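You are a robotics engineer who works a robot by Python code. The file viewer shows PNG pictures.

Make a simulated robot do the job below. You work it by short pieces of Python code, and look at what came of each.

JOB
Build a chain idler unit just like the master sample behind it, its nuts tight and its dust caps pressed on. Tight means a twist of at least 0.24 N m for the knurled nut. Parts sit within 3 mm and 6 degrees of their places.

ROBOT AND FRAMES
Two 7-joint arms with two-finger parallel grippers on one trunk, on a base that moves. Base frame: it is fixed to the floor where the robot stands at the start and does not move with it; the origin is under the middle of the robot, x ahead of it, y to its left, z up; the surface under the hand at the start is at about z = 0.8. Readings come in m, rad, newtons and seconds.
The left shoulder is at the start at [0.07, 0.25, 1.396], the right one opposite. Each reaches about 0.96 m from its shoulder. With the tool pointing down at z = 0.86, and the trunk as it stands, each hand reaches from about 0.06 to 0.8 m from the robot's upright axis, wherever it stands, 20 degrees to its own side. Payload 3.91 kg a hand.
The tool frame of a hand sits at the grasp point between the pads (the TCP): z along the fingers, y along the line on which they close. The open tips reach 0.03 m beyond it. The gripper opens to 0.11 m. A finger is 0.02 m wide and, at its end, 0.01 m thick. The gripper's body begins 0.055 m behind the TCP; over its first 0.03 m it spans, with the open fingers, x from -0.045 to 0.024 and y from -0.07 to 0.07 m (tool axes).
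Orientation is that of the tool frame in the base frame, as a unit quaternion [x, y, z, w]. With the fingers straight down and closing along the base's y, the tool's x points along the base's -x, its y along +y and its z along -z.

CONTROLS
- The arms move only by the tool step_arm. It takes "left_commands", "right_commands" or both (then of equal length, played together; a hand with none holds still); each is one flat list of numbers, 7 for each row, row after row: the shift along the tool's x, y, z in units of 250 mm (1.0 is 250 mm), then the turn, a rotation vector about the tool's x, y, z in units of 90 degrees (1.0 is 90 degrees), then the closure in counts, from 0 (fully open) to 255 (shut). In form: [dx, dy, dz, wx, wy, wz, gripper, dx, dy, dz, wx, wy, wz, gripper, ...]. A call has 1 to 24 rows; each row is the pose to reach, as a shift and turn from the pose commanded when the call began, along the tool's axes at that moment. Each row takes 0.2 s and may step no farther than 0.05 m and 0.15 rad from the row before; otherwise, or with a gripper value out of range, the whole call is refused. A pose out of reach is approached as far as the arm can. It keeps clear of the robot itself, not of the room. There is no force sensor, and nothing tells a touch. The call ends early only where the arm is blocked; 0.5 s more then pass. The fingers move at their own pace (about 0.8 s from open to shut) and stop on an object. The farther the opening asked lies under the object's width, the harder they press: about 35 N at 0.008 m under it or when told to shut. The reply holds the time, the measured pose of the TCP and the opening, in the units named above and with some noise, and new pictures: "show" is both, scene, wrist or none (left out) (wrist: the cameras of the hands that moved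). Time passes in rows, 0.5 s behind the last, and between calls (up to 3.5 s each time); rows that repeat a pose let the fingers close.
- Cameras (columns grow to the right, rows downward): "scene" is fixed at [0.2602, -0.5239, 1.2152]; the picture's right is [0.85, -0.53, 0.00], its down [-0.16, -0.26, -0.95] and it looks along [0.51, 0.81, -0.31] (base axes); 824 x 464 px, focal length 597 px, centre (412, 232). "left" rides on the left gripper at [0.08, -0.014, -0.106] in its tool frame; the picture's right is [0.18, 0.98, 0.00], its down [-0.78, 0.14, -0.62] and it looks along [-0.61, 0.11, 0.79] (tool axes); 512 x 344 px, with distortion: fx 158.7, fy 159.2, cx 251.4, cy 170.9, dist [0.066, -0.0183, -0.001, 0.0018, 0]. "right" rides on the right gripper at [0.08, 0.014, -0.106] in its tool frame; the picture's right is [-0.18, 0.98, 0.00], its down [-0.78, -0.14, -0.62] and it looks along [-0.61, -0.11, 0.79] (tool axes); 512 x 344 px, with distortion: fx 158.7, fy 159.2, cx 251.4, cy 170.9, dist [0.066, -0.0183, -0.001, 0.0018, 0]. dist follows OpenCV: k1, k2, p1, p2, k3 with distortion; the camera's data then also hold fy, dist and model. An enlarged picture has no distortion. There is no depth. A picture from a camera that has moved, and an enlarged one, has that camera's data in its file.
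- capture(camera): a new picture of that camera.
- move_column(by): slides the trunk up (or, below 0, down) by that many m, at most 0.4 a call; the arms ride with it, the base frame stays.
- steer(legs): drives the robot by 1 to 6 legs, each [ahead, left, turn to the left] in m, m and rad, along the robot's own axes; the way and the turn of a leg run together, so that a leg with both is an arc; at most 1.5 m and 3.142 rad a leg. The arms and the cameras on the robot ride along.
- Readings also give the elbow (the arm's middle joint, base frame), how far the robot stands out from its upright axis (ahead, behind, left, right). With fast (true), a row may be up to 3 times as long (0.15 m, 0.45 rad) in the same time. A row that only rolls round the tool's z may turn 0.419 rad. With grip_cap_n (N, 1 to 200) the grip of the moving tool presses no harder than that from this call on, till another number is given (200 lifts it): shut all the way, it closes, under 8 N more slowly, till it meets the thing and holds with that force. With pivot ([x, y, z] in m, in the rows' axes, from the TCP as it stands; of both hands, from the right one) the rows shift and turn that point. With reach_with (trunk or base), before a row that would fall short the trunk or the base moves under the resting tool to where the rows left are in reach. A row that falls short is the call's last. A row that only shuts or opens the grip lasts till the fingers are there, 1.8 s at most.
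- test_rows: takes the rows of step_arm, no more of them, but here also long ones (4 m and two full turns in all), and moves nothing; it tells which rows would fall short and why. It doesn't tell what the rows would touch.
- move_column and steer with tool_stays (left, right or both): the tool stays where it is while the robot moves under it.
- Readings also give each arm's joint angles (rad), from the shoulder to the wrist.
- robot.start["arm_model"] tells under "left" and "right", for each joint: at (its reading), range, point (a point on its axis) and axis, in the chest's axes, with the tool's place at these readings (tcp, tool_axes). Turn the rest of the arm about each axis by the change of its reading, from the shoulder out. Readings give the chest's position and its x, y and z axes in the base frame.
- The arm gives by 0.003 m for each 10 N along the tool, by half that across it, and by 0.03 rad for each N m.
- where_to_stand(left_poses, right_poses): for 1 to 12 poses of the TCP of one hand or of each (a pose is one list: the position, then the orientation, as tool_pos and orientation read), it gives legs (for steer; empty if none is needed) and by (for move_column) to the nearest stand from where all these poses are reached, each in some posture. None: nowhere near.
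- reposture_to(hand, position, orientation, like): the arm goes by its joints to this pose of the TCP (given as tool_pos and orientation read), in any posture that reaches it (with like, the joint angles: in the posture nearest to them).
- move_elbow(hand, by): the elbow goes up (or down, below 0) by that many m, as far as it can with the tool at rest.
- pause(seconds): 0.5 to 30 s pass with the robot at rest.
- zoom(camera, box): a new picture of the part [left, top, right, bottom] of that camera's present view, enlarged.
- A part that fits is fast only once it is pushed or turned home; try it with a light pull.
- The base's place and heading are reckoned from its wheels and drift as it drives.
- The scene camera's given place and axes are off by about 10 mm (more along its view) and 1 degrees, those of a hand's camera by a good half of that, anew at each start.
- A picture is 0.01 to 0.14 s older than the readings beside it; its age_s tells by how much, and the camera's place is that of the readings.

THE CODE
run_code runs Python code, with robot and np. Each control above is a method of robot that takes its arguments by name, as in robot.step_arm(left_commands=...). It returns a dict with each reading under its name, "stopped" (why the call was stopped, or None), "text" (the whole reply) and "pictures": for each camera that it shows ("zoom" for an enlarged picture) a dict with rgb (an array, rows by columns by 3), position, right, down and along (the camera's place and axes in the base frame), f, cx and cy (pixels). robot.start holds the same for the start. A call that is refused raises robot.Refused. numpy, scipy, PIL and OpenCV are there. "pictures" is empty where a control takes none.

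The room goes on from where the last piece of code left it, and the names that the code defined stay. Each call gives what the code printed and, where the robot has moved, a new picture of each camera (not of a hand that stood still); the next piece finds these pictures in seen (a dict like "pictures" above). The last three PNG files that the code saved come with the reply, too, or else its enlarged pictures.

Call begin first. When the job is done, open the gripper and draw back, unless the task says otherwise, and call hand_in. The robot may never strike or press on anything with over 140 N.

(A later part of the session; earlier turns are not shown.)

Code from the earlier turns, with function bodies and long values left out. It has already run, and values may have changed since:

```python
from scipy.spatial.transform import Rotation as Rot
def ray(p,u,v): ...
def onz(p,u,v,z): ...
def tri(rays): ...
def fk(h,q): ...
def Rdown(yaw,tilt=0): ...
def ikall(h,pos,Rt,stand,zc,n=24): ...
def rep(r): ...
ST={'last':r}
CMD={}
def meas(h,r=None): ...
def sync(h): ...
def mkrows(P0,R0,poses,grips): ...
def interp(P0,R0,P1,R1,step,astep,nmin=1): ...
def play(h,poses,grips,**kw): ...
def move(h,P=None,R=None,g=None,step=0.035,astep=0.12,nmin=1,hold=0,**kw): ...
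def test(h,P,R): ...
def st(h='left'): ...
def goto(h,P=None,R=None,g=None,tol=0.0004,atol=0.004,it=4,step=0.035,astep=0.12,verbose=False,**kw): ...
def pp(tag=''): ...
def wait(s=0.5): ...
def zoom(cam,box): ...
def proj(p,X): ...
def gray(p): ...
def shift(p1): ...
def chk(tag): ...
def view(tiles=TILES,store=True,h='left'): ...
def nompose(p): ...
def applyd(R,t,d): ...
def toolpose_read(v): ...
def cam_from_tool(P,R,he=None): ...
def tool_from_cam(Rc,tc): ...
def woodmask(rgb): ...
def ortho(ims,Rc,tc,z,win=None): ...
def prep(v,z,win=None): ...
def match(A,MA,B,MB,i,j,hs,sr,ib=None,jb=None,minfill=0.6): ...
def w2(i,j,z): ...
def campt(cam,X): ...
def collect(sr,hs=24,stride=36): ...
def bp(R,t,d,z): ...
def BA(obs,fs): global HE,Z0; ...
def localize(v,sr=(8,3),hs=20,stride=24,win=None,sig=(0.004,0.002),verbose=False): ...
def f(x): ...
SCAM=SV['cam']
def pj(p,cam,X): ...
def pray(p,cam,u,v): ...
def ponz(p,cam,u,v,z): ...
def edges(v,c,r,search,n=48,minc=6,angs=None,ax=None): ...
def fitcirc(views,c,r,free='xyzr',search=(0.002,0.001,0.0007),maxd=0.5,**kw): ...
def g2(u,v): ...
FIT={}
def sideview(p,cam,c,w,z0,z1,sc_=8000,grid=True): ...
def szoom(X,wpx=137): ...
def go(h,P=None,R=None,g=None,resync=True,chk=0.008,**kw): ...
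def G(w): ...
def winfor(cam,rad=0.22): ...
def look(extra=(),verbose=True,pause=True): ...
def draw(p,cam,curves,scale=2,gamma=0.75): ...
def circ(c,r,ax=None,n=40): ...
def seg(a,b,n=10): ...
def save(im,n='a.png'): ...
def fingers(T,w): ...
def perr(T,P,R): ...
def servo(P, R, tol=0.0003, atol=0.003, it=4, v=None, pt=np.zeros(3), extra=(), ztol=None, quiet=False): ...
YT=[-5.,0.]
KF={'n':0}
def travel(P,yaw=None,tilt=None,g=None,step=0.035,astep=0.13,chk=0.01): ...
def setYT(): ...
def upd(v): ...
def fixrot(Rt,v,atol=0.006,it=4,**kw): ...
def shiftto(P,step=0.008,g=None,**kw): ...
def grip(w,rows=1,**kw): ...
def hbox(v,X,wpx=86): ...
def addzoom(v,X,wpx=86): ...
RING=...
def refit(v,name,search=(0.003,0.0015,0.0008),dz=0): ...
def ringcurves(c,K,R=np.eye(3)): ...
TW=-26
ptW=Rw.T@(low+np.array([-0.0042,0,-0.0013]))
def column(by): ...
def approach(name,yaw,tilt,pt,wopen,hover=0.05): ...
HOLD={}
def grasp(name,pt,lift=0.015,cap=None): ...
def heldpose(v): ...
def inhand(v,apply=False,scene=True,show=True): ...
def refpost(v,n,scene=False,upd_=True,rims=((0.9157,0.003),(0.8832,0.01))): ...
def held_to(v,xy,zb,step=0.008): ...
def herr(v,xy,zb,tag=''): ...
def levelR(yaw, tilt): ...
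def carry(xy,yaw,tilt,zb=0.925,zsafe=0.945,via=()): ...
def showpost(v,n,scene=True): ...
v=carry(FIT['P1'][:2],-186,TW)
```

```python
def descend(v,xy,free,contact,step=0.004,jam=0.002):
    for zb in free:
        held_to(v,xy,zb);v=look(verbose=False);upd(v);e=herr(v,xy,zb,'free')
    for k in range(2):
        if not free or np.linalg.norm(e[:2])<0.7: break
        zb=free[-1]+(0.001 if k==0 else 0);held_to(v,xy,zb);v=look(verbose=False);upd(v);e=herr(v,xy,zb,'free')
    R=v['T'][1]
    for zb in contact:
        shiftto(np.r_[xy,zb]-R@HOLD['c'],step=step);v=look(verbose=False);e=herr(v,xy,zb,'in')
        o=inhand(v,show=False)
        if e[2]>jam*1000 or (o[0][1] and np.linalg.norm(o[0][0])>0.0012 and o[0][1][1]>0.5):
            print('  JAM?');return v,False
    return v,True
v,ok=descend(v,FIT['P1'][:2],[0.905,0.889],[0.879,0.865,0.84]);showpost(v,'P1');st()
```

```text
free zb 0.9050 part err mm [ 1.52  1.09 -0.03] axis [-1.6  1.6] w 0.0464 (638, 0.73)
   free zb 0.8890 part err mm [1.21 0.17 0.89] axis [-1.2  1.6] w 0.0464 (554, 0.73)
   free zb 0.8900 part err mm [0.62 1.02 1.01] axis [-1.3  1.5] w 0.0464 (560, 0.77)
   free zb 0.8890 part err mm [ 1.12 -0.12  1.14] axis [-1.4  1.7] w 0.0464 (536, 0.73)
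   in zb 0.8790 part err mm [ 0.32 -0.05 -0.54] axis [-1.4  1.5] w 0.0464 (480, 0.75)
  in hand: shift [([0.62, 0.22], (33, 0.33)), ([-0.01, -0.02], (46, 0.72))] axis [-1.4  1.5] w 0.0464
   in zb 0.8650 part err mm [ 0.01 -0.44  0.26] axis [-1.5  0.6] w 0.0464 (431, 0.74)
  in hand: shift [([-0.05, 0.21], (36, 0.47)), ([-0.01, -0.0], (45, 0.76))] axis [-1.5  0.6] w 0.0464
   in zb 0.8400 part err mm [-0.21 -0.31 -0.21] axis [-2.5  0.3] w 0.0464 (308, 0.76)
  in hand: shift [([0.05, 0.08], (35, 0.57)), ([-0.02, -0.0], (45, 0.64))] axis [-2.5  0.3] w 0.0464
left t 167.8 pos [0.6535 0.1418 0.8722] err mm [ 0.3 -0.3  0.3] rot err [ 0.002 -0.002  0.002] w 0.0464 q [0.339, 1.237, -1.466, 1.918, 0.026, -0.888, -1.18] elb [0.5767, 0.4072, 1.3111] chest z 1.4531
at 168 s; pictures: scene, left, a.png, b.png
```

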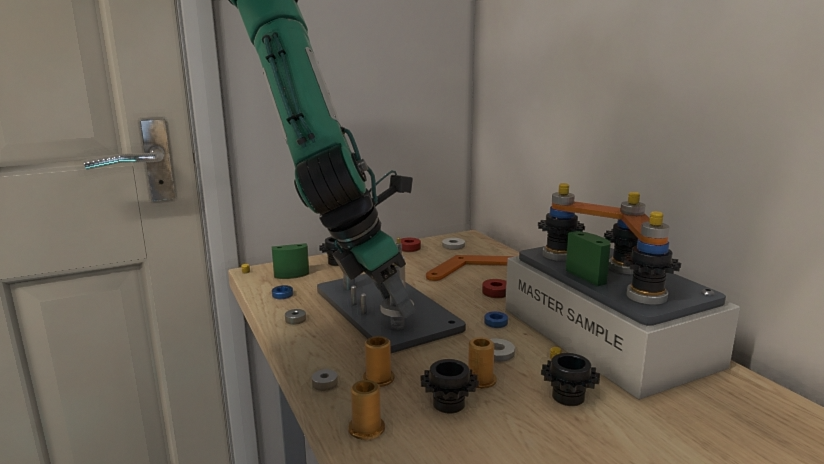

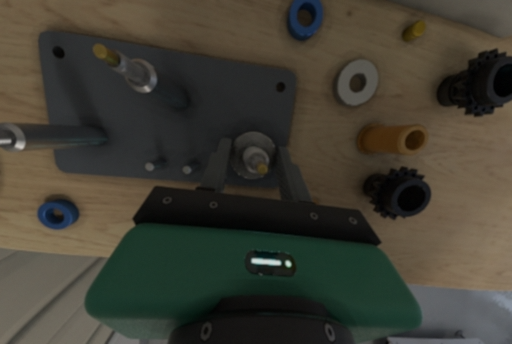

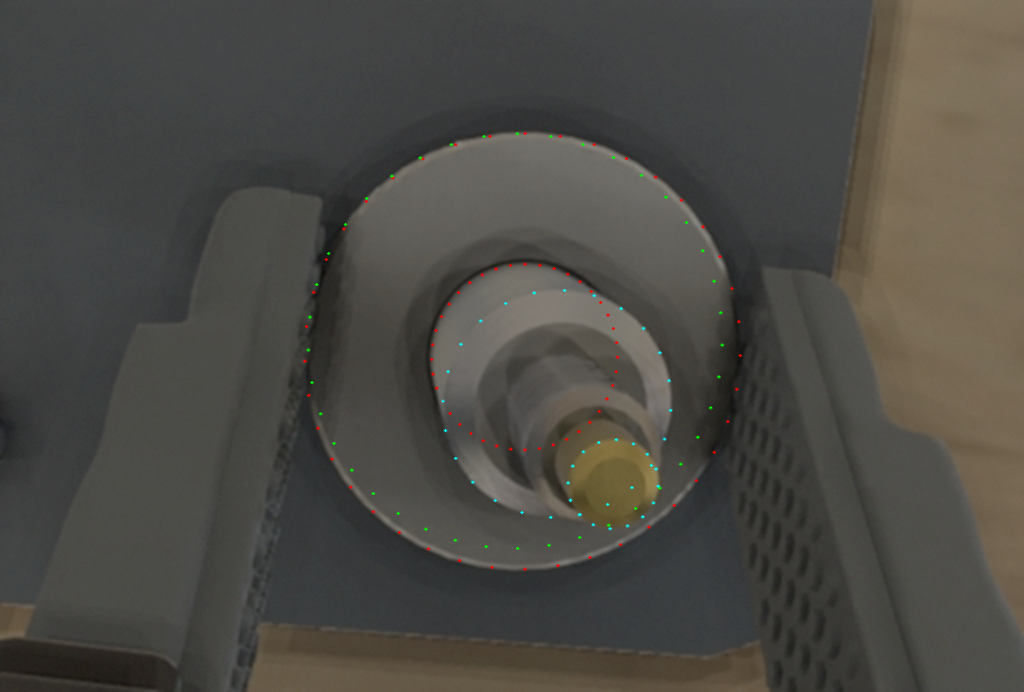

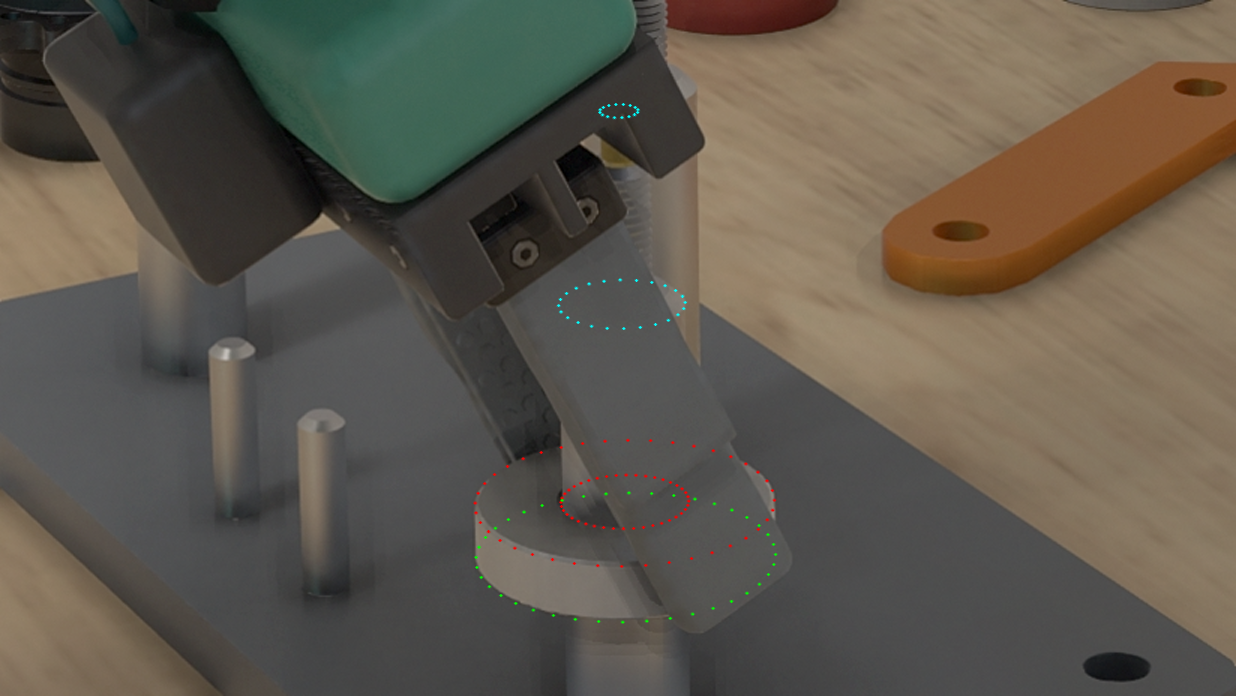

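```python
def upd(v):
    k=0.9 if KF['n']==0 else 0.8;KF['n']+=1
    P,R=CMD['left'];T=v['T']
    CMD['left']=(P+k*(T[0]-P),R)
def release(wopen,ztip=0.945):
    grip(wopen);wait(0.5)
    R=CMD['left'][1];P=CMD['left'][0].copy()
    shiftto(P+[0,0,0.012],step=0.004)
    P[2]=ztip+0.032;shiftto(P,step=0.015)
def stackview(names,z0=0.805,z1=0.93,fn='c.png',w=0.04):
    ims=[]
    for n in names:
        ims.append(sideview(szoom([*FIT[n][:2],(z0+z1)/2],max(137,(z1-z0)*1500)),SCAM,FIT[n],w,z0,z1,sc_=7000))
    save(np.hstack(ims),fn)
v,ok=descend(v,FIT['P1'][:2],[],[0.822,0.8112]);showpost(v,'P1')
if ok: release(0.06)
st();stackview(['P1'])
```

```text
in zb 0.8220 part err mm [-0.03 -0.41  0.1 ] axis [-1.6  0.3] w 0.0464 (227, 0.79)
  in hand: shift [([0.03, 0.1], (31, 0.61)), ([0.1, 0.13], (41, 0.56))] axis [-1.6  0.3] w 0.0464
   in zb 0.8112 part err mm [-0.21 -0.3   0.73] axis [-0.8  0.6] w 0.0464 (183, 0.81)
  in hand: shift [([0.04, 0.04], (31, 0.65)), ([0.1, 0.08], (41, 0.59))] axis [-0.8  0.6] w 0.0464
left t 175.3 pos [0.6533 0.1411 0.9759] err mm [ 0.1 -1.  -1.1] rot err [0.002 0.    0.002] w 0.0605 q [0.398, 1.435, -1.41, 2.189, 0.171, -0.972, -1.272] elb [0.5725, 0.4359, 1.3863] chest z 1.453
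at 175 s; pictures: scene, left, a.png, b.png, c.png
```

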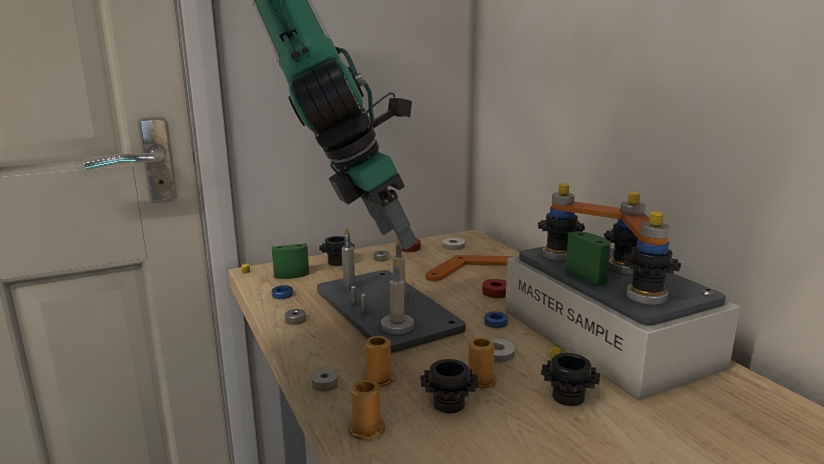

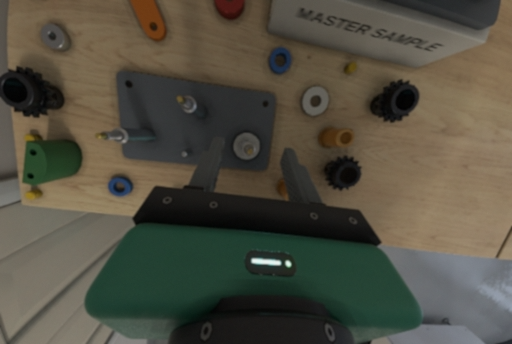

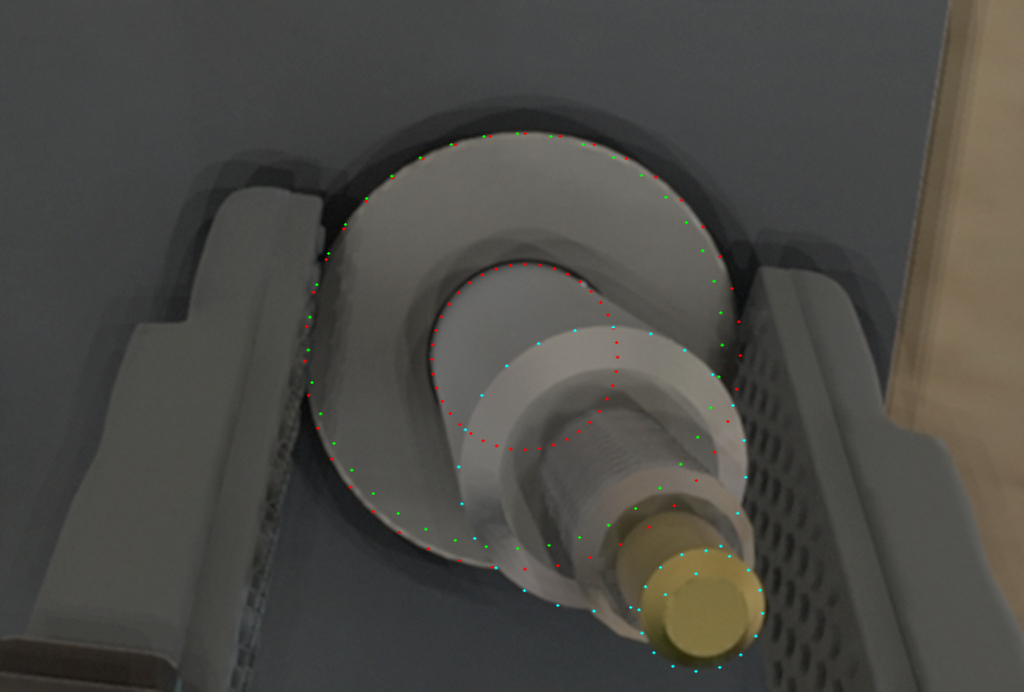

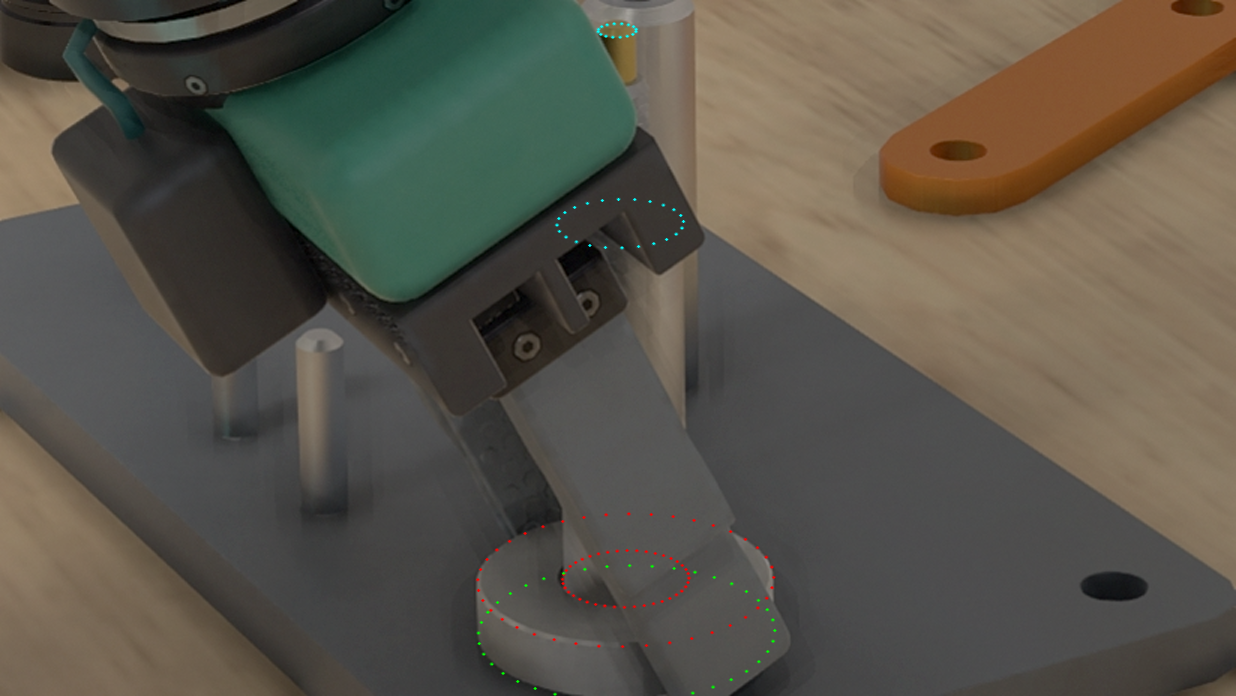

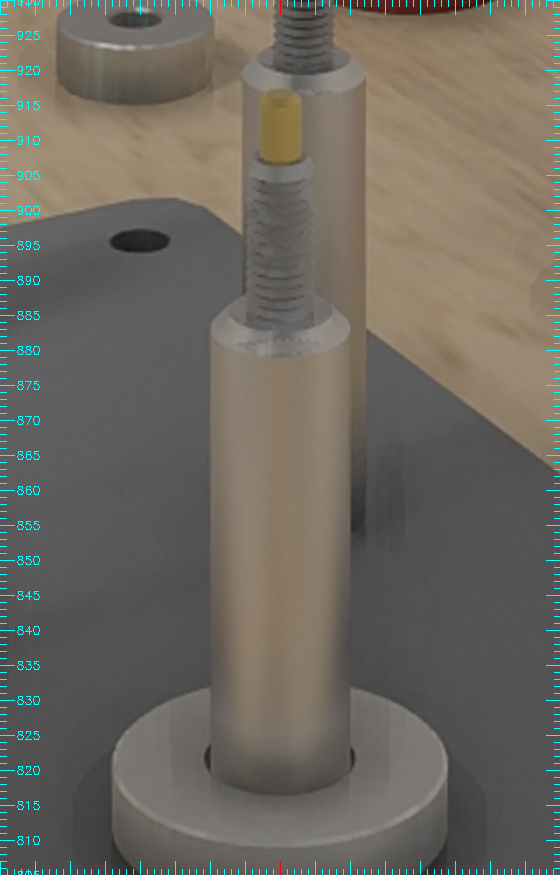

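```python
RING['bush'].update(pre=0.03,ob=0.0405);RING['spr'].update(pre=0.016,ob=0.038)
ptB=np.array([0,0,0.058])
travel([0.68,0.04,0.99],-180,0)
v=approach('bush3',-180,0,ptB,0.05,hover=0.06)
v=grasp('bush3',ptB);st()
```

```text
look (398, 0.68, array([0.15, 0.25, 0.1 , 0.06, 0.06, 0.05]), array([-0.1, -1. ,  0.7,  0.4,  0.1,  1.1])) T [ 0.684  -0.0211  0.9185] w 0.0504
  refit bush3 [([-0.08, -0.02], (96, 0.95))]
  refit bush3 [([0.03, 0.02], (96, 0.93))]
  at grasp e [0.34 1.02 0.35] (288, 0.71)
  at grasp e [-0.41  0.09 -0.3 ]
  refit bush3 [([-0.03, -0.02], (95, 0.85))]
  refit bush3 [([0.04, 0.2], (96, 0.83))]
  width 0.0307 hold c [ 0.7297 -0.1322 57.9812] vs [ 0.  0. 58.]
  in hand: shift [([0.01, -0.01], (48, 0.79))] axis [1.2 0.2] w 0.0307
left t 186.0 pos [ 0.6843 -0.022   0.8718] err mm [ 0.8 -0.1 -0.7] rot err [ 0.002  0.002 -0.   ] w 0.0307 q [0.62, 0.923, -1.367, 1.67, 0.915, -1.086, -1.7] elb [0.6235, 0.2993, 1.2455] chest z 1.4519
at 186 s; pictures: scene, left, a.png, b.png
```

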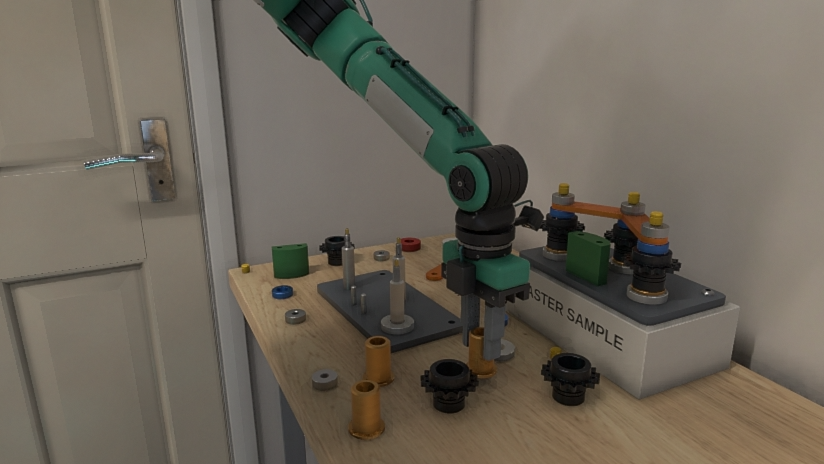

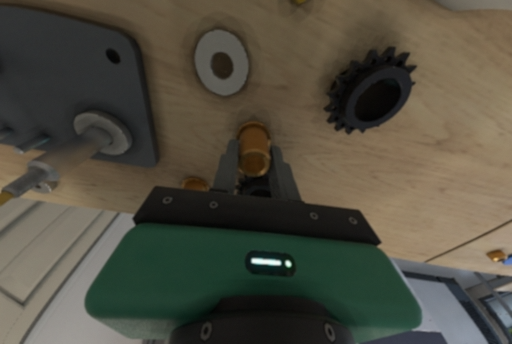

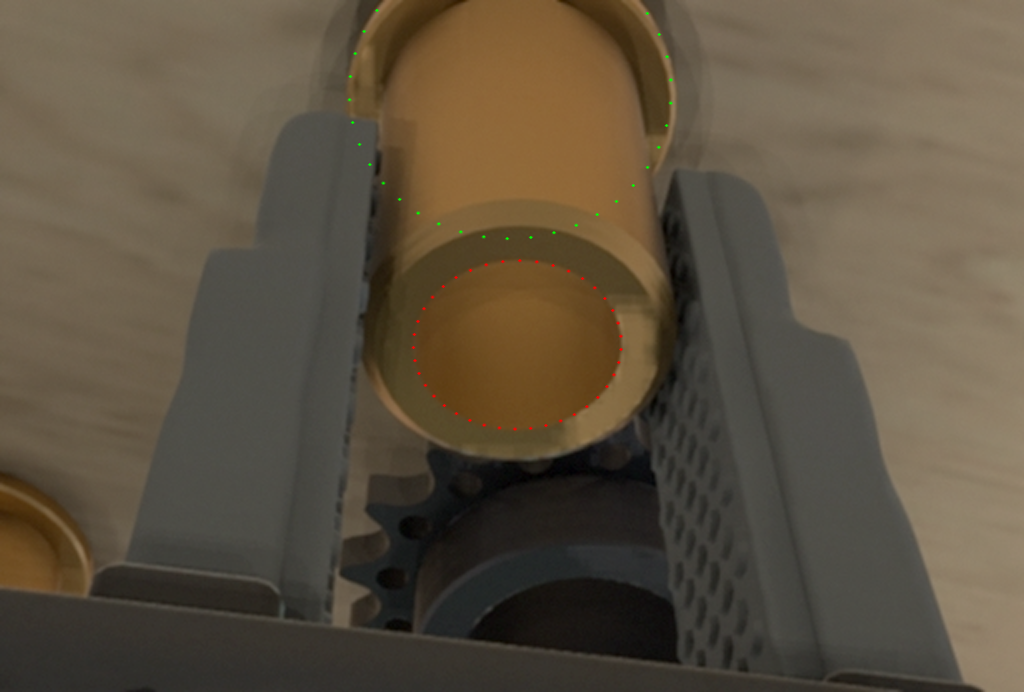

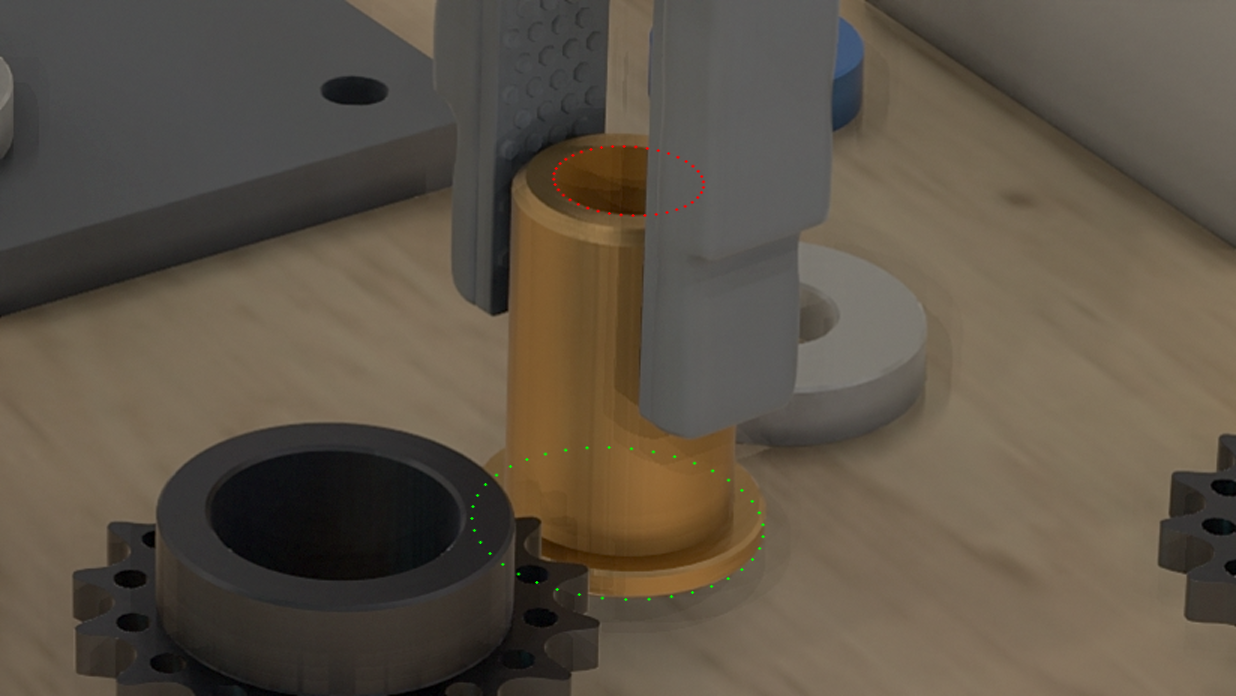

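```python
def postcheck(v,n,lim=0.0006):
    out=refpost(v,n,True)
    ds=[np.linalg.norm(x[:2]-FIT[n][:2]) for x,q in out if q and q[1]>0.5]
    if not ds or min(ds)>lim: showpost(v,n);raise RuntimeError('post not where expected')
v=carry(FIT['P1'][:2],-180,0);postcheck(v,'P1')
v,ok=descend(v,FIT['P1'][:2],[0.905,0.889],[0.879,0.865,0.845,0.8212]);showpost(v,'P1')
if ok: release(0.05)
st();stackview(['P1'])
```

```text
zb 0.9450 part err mm [-1.82 -2.49 -0.37] axis [-1.3  3. ] w 0.0307 (686, 0.58)
  in hand: shift [([-0.02, -0.03], (48, 0.92))] axis [-1.3  3. ] w 0.0307
    zb 0.9250 part err mm [0.65 0.77 0.32] axis [-1.7  3.2] w 0.0307 (672, 0.61)
  post P1 [([-0.02, -0.07], (40, 0.68)), ([-0.09, -0.15], (81, 0.69))]
   free zb 0.9050 part err mm [0.26 1.16 0.72] axis [-1.8  3.2] w 0.0307 (654, 0.63)
   free zb 0.8890 part err mm [ 1.4  -0.43  0.14] axis [-1.9  3. ] w 0.0307 (597, 0.67)
   free zb 0.8900 part err mm [0.44 0.01 0.25] axis [-2.1  3. ] w 0.0307 (599, 0.66)
   in zb 0.8790 part err mm [-0.3   0.15  0.5 ] axis [-3.7  4.1] w 0.0307 (556, 0.62)
  in hand: shift [([-0.05, -0.01], (43, 0.77))] axis [-3.7  4.1] w 0.0307
   in zb 0.8650 part err mm [-0.24  0.1   0.2 ] axis [-3.5  6.7] w 0.0307 (497, 0.68)
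  in hand: shift [([-0.04, -0.03], (41, 0.68))] axis [-3.5  6.7] w 0.0307
   in zb 0.8450 part err mm [ 0.06  0.17 -1.02] axis [-2.2  3.5] w 0.0307 (377, 0.7)
  in hand: shift [([0.01, -0.11], (41, 0.73))] axis [-2.2  3.5] w 0.0307
   in zb 0.8212 part err mm [-0.2   0.12  0.68] axis [-1.6  2.1] w 0.0307 (278, 0.75)
  in hand: shift [([0.03, 0.03], (40, 0.42))] axis [-1.6  2.1] w 0.0307
left t 207.8 pos [0.66   0.1416 0.9771] err mm [-0.6  0.2  0.1] rot err [-0.001 -0.001 -0.   ] w 0.0496 q [0.532, 1.426, -1.339, 2.042, 1.004, -0.951, -1.763] elb [0.582, 0.4291, 1.3904] chest z 1.4551
at 208 s; pictures: scene, left, a.png, b.png, c.png
```

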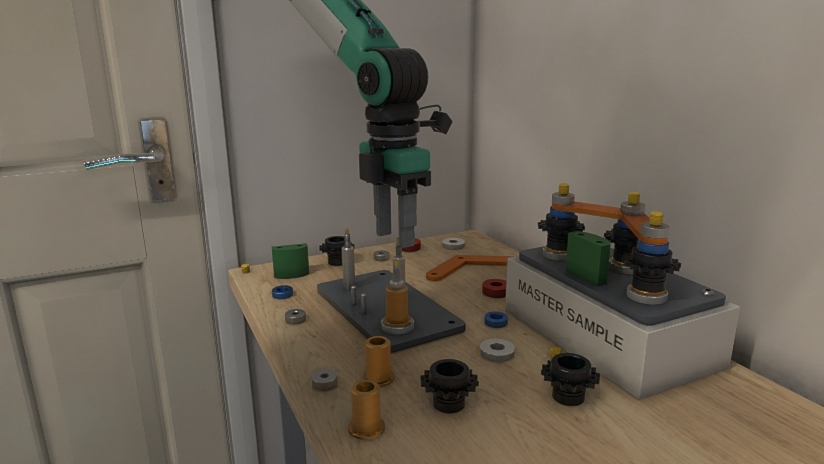

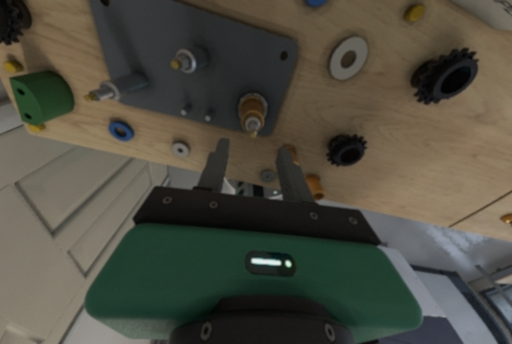

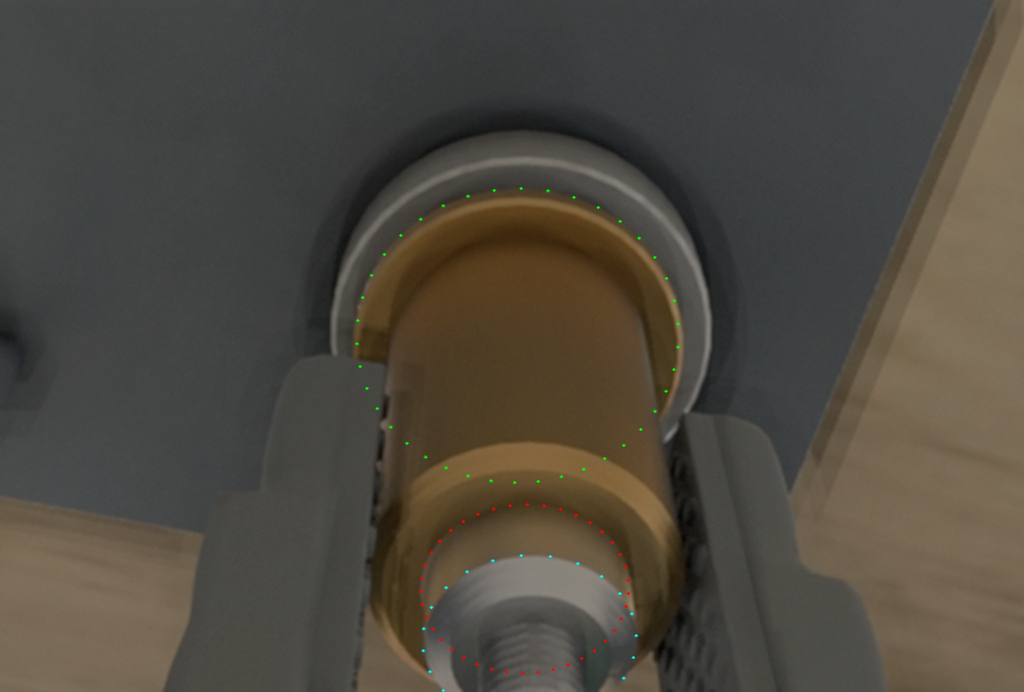

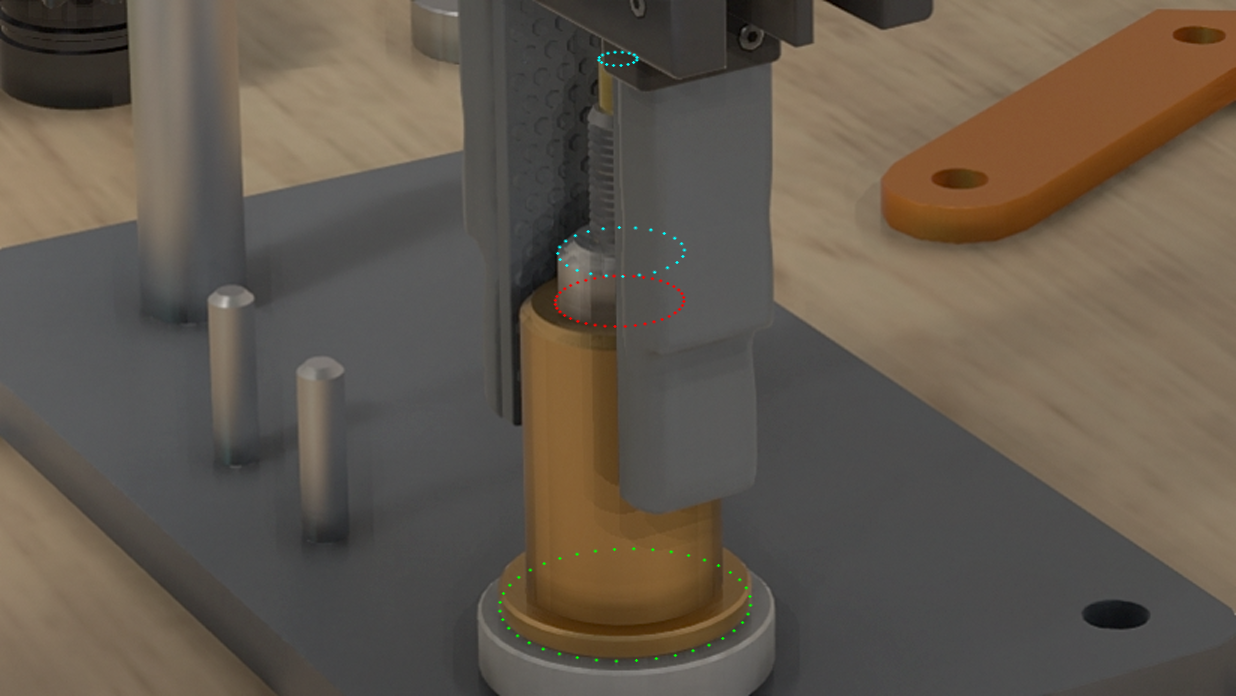

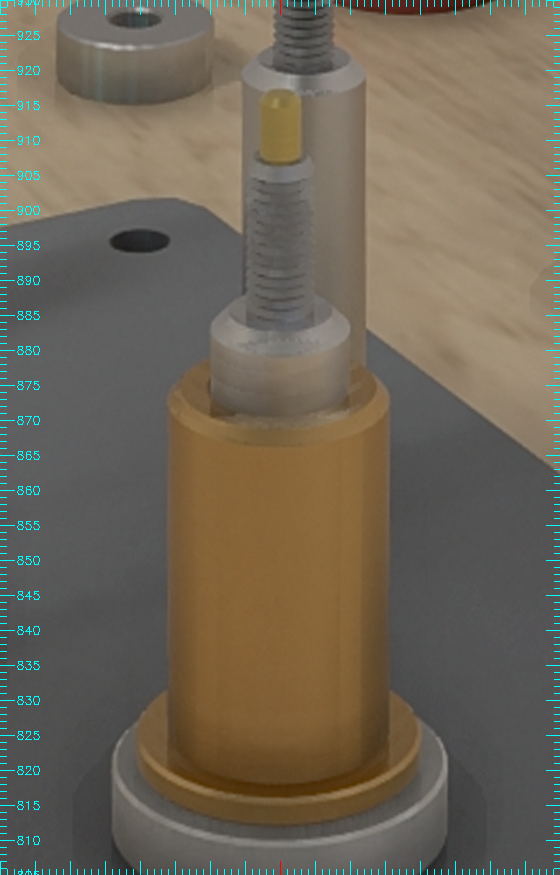

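```python
Rt=Rdown(-180,TW)
travel(np.r_[FIT['wash2'][:2],0.945]-Rt@ptW,-180,TW,g=G(0.062))
v=approach('wash2',-180,TW,ptW,0.062)
v=grasp('wash2',ptW);st()
v=carry(FIT['P2'][:2],-180,TW);postcheck(v,'P2');showpost(v,'P2');st()
```

```text
look (257, 0.66, array([0.22, 0.64, 0.05, 0.15, 0.08, 0.03]), array([-0.7,  0.9, -2.1, -0. ,  0.7, -0.4])) T [0.7373 0.0199 0.8814] w 0.062
  refit wash2 [([0.1, 0.09], (96, 0.84)), ([0.11, 0.11], (96, 0.9))]
  refit wash2 [([0.01, 0.03], (96, 0.89)), ([0.04, 0.05], (96, 0.93))]
  at grasp e [-0.47 -0.48  0.44] (158, 0.73)
  refit wash2 [([0.0, -0.04], (96, 0.83)), ([0.01, -0.07], (96, 0.82))]
  refit wash2 [([0.31, -0.19], (95, 0.78)), ([0.32, -0.2], (93, 0.71))]
  width 0.0448 hold c [-6.454  -0.1582 33.597 ] vs [-6.7949  0.     33.0096]
  in hand: shift [([-0.02, 0.01], (42, 0.67)), ([-0.01, 0.01], (48, 0.73))] axis [0.2 0.1] w 0.0448
left t 217.1 pos [0.7396 0.0172 0.8468] err mm [ 0.6 -1.4 -0.7] rot err [ 0.002 -0.001 -0.   ] w 0.0448 q [0.503, 0.939, -1.368, 1.637, 0.283, -0.995, -1.379] elb [0.6026, 0.3145, 1.2369] chest z 1.4565
  rot err [-1.4  9.7  2.1]
    zb 0.9450 part err mm [ 1.15 -1.59  0.55] axis [-0.8 -1.2] w 0.0448 (606, 0.66)
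  in hand: shift [([-0.59, -0.42], (37, 0.41)), ([0.09, -0.03], (46, 0.59))] axis [-0.8 -1.2] w 0.0448
    zb 0.9250 part err mm [ 0.21 -0.88  0.52] axis [-0.8 -1.1] w 0.0448 (546, 0.64)
  post P2 [([0.48, 0.46], (77, 0.51)), ([-0.03, -0.0], (70, 0.69))]
left t 224.2 pos [0.6613 0.3109 0.9588] err mm [-0.1  1.2  0.4] rot err [0.002 0.002 0.003] w 0.0448 q [0.272, 1.651, -1.538, 2.005, -0.138, -0.614, -0.892] elb [0.5461, 0.4614, 1.4698] chest z 1.4557
at 224 s; pictures: scene, left, a.png, b.png
```

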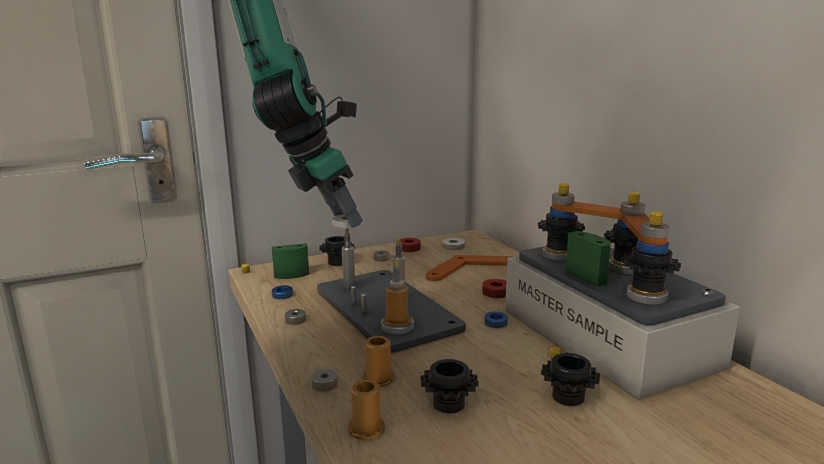

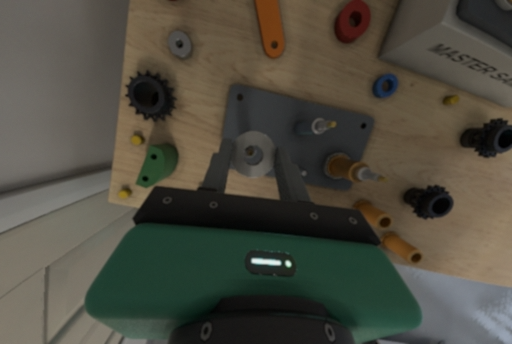

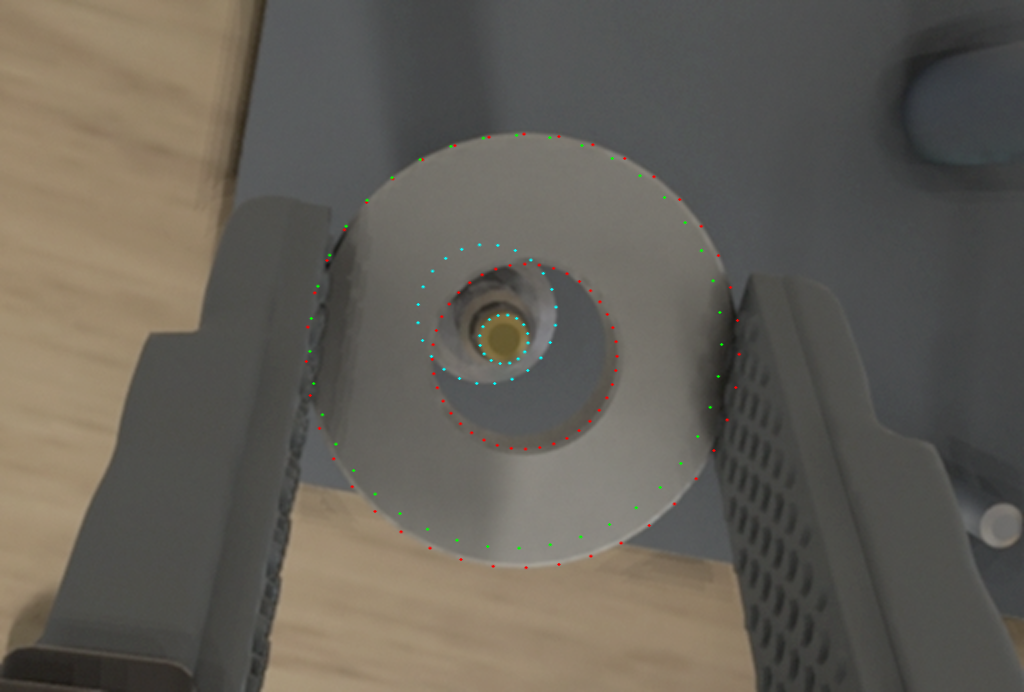

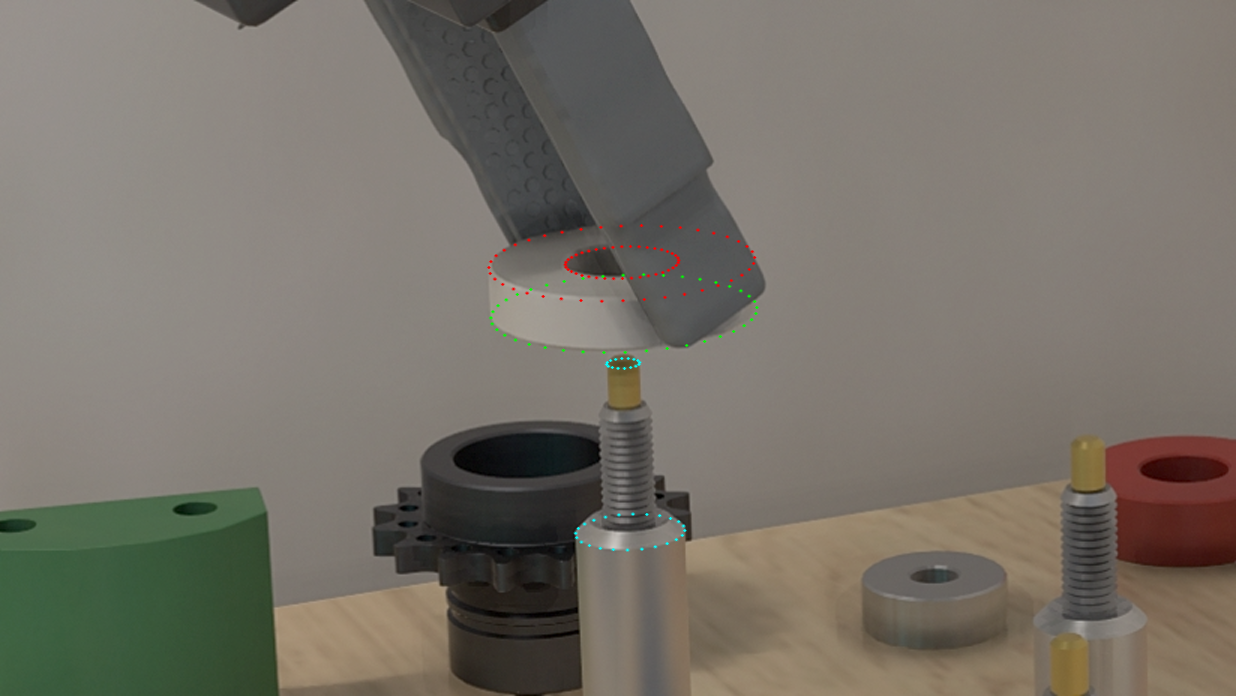

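```python
def descend(v,xy,free,contact,step=0.004,jam=0.002,ftol=0.7):
    for zb in free:
        held_to(v,xy,zb);v=look(verbose=False);upd(v);e=herr(v,xy,zb,'free')
    for k in range(4):
        if not free or np.linalg.norm(e[:2])<ftol: break
        zb=free[-1]+(0.001 if k%2==0 else 0);held_to(v,xy,zb);v=look(verbose=False);upd(v);e=herr(v,xy,zb,'free')
    R=v['T'][1]
    for zb in contact:
        shiftto(np.r_[xy,zb]-R@HOLD['c'],step=step);v=look(verbose=False);e=herr(v,xy,zb,'in')
        o=[a for a in inhand(v,show=False) if a[1] and a[1][1]>0.5]
        if e[2]>jam*1000 or (o and min(np.linalg.norm(a[0]) for a in o)>0.0012):
            print('  JAM?');return v,False
    return v,True
v,ok=descend(v,FIT['P2'][:2],[0.905,0.889],[0.879,0.85,0.822,0.8112]);showpost(v,'P2')
if ok: release(0.06)
st();stackview(['P2'],z0=0.80)
```

```text
free zb 0.9050 part err mm [-0.17  0.45  1.08] axis [-0.9 -1.3] w 0.0448 (462, 0.64)
   free zb 0.8890 part err mm [-0.74  0.25 -0.15] axis [-0.8 -1.1] w 0.0448 (418, 0.62)
   free zb 0.8900 part err mm [ 0.63  0.17 -0.06] axis [-1.2 -1.2] w 0.0448 (425, 0.61)
   in zb 0.8790 part err mm [-0.04 -0.41 -0.25] axis [-0.6 -1.8] w 0.0448 (372, 0.59)
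  in hand: shift [([-0.64, -0.22], (40, 0.38)), ([0.04, -0.01], (46, 0.74))] axis [-0.6 -1.8] w 0.0448
   in zb 0.8500 part err mm [-0.06 -0.43 -1.13] axis [-0.7 -2.1] w 0.0448 (289, 0.59)
  in hand: shift [([0.03, 0.16], (39, 0.51)), ([0.04, -0.01], (45, 0.67))] axis [-0.7 -2.1] w 0.0448
   in zb 0.8220 part err mm [-0.07 -0.38 -1.06] axis [-0.7 -2. ] w 0.0448 (214, 0.63)
  in hand: shift [([-0.01, 0.17], (34, 0.65)), ([0.08, 0.08], (43, 0.63))] axis [-0.7 -2. ] w 0.0448
   in zb 0.8112 part err mm [0.33 0.07 0.77] axis [-2.2 -1.5] w 0.0444 (187, 0.6)
  in hand: shift [([0.01, 0.09], (29, 0.41)), ([-0.01, 0.04], (41, 0.49))] axis [-2.2 -1.5] w 0.0444
left t 240.0 pos [0.6617 0.3086 0.9768] err mm [ 0.5 -1.8 -0.2] rot err [0.002 0.    0.003] w 0.0602 q [0.311, 1.696, -1.557, 2.051, -0.106, -0.613, -0.923] elb [0.543, 0.4645, 1.4859] chest z 1.4551
at 240 s; pictures: scene, left, a.png, b.png, c.png
```

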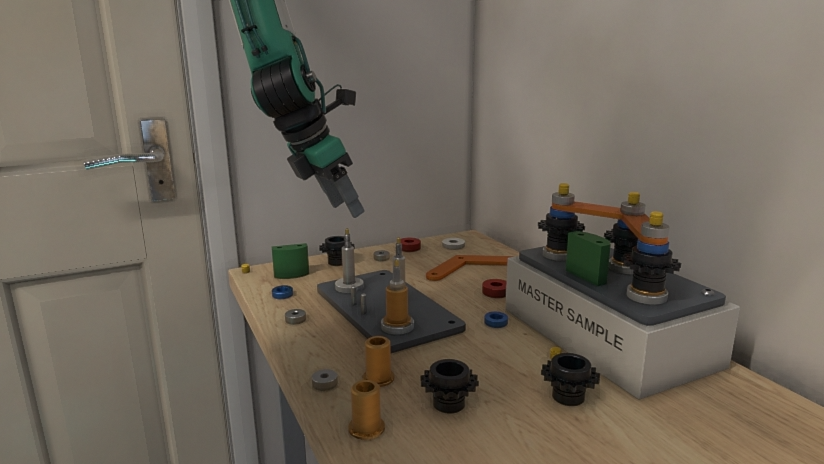

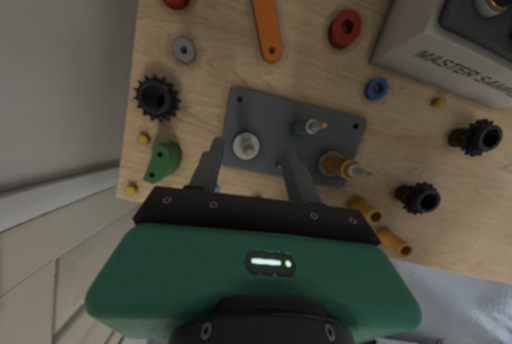

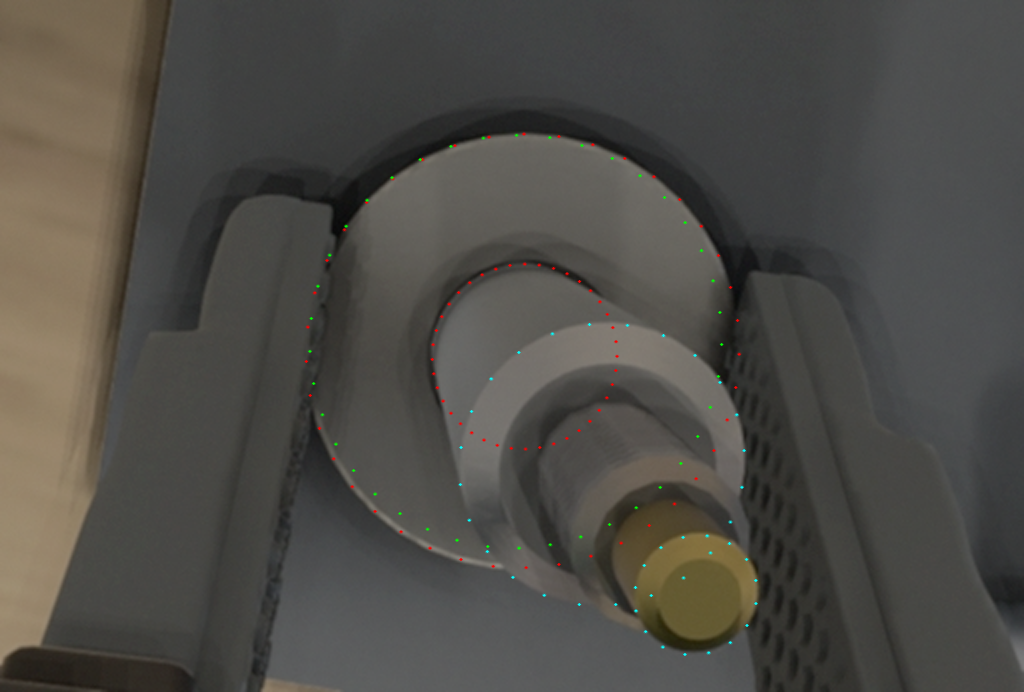

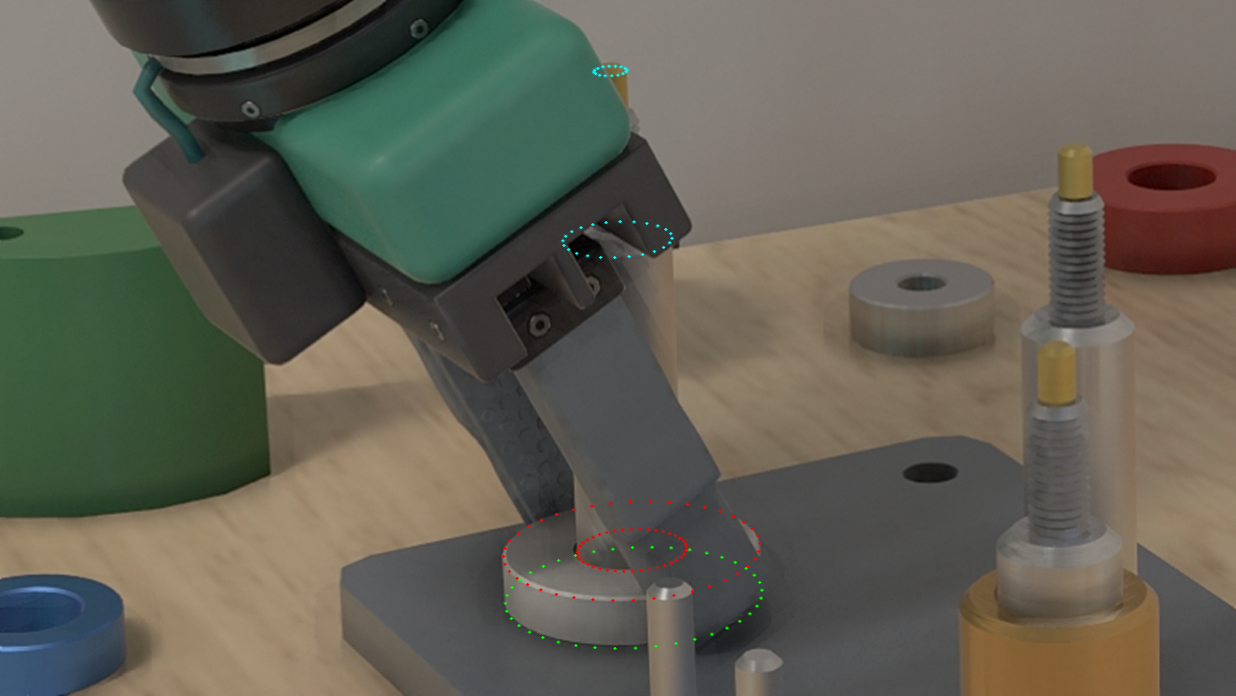

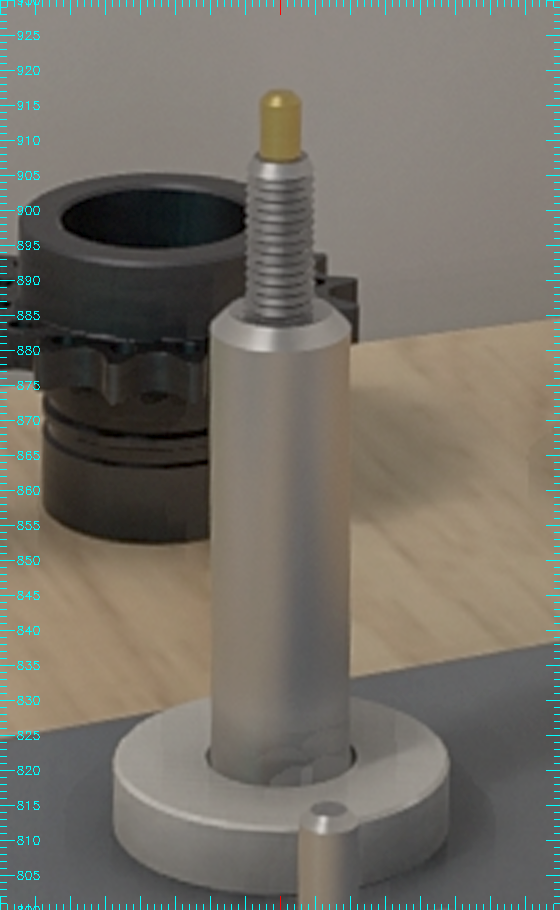

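```python
travel([0.80,0.34,0.99],-125,TW,g=G(0.062));st()
column(-0.15)
Rt=Rdown(-125,TW)
travel(np.r_[FIT['wash3'][:2],0.92]-Rt@ptW,-125,TW);st()
v=approach('wash3',-125,TW,ptW,0.062);st()
```

```text
left t 242.3 pos [0.7994 0.3401 0.9887] err mm [-0.2  0.  -0.5] rot err [-0.002  0.001 -0.   ] w 0.0623 q [0.456, 1.545, -1.278, 1.712, 0.834, -0.946, -0.981] elb [0.5647, 0.45, 1.4307] chest z 1.4551
column None [0.1328, -0.0442, 1.3051] [0.5176, 0.4743, 1.3705]
left t 246.9 pos [0.9621 0.4071 0.9528] err mm [-0.1  0.3  0.1] rot err [-0.    -0.005  0.005] w 0.0623 q [0.653, 1.48, -1.054, 1.257, 1.126, -1.086, -1.62] elb [0.5795, 0.432, 1.2686] chest z 1.3051
  look (130, 0.65, array([0.88, 0.37, 0.19, 0.09, 0.2 , 0.04]), array([-0.8, -1. , -0.4,  0. , -1.1,  0.7])) T [0.9628 0.4074 0.8826] w 0.0623
  rot err [-0.2 -6.3 -3.1]
  refit wash3 [([0.04, 0.16], (96, 0.91)), ([-0.01, 0.15], (96, 0.88))]
left t 250.1 pos [0.9625 0.4086 0.8825] err mm [ 0.   1.3 -0.8] rot err [0.002 0.001 0.003] w 0.0623 q [0.597, 1.37, -1.079, 1.129, 1.098, -0.991, -1.613] elb [0.5962, 0.4133, 1.231] chest z 1.3055
at 250 s; pictures: scene, right, left, 967_zoom.png, 968_zoom.png, 969_zoom.png
```

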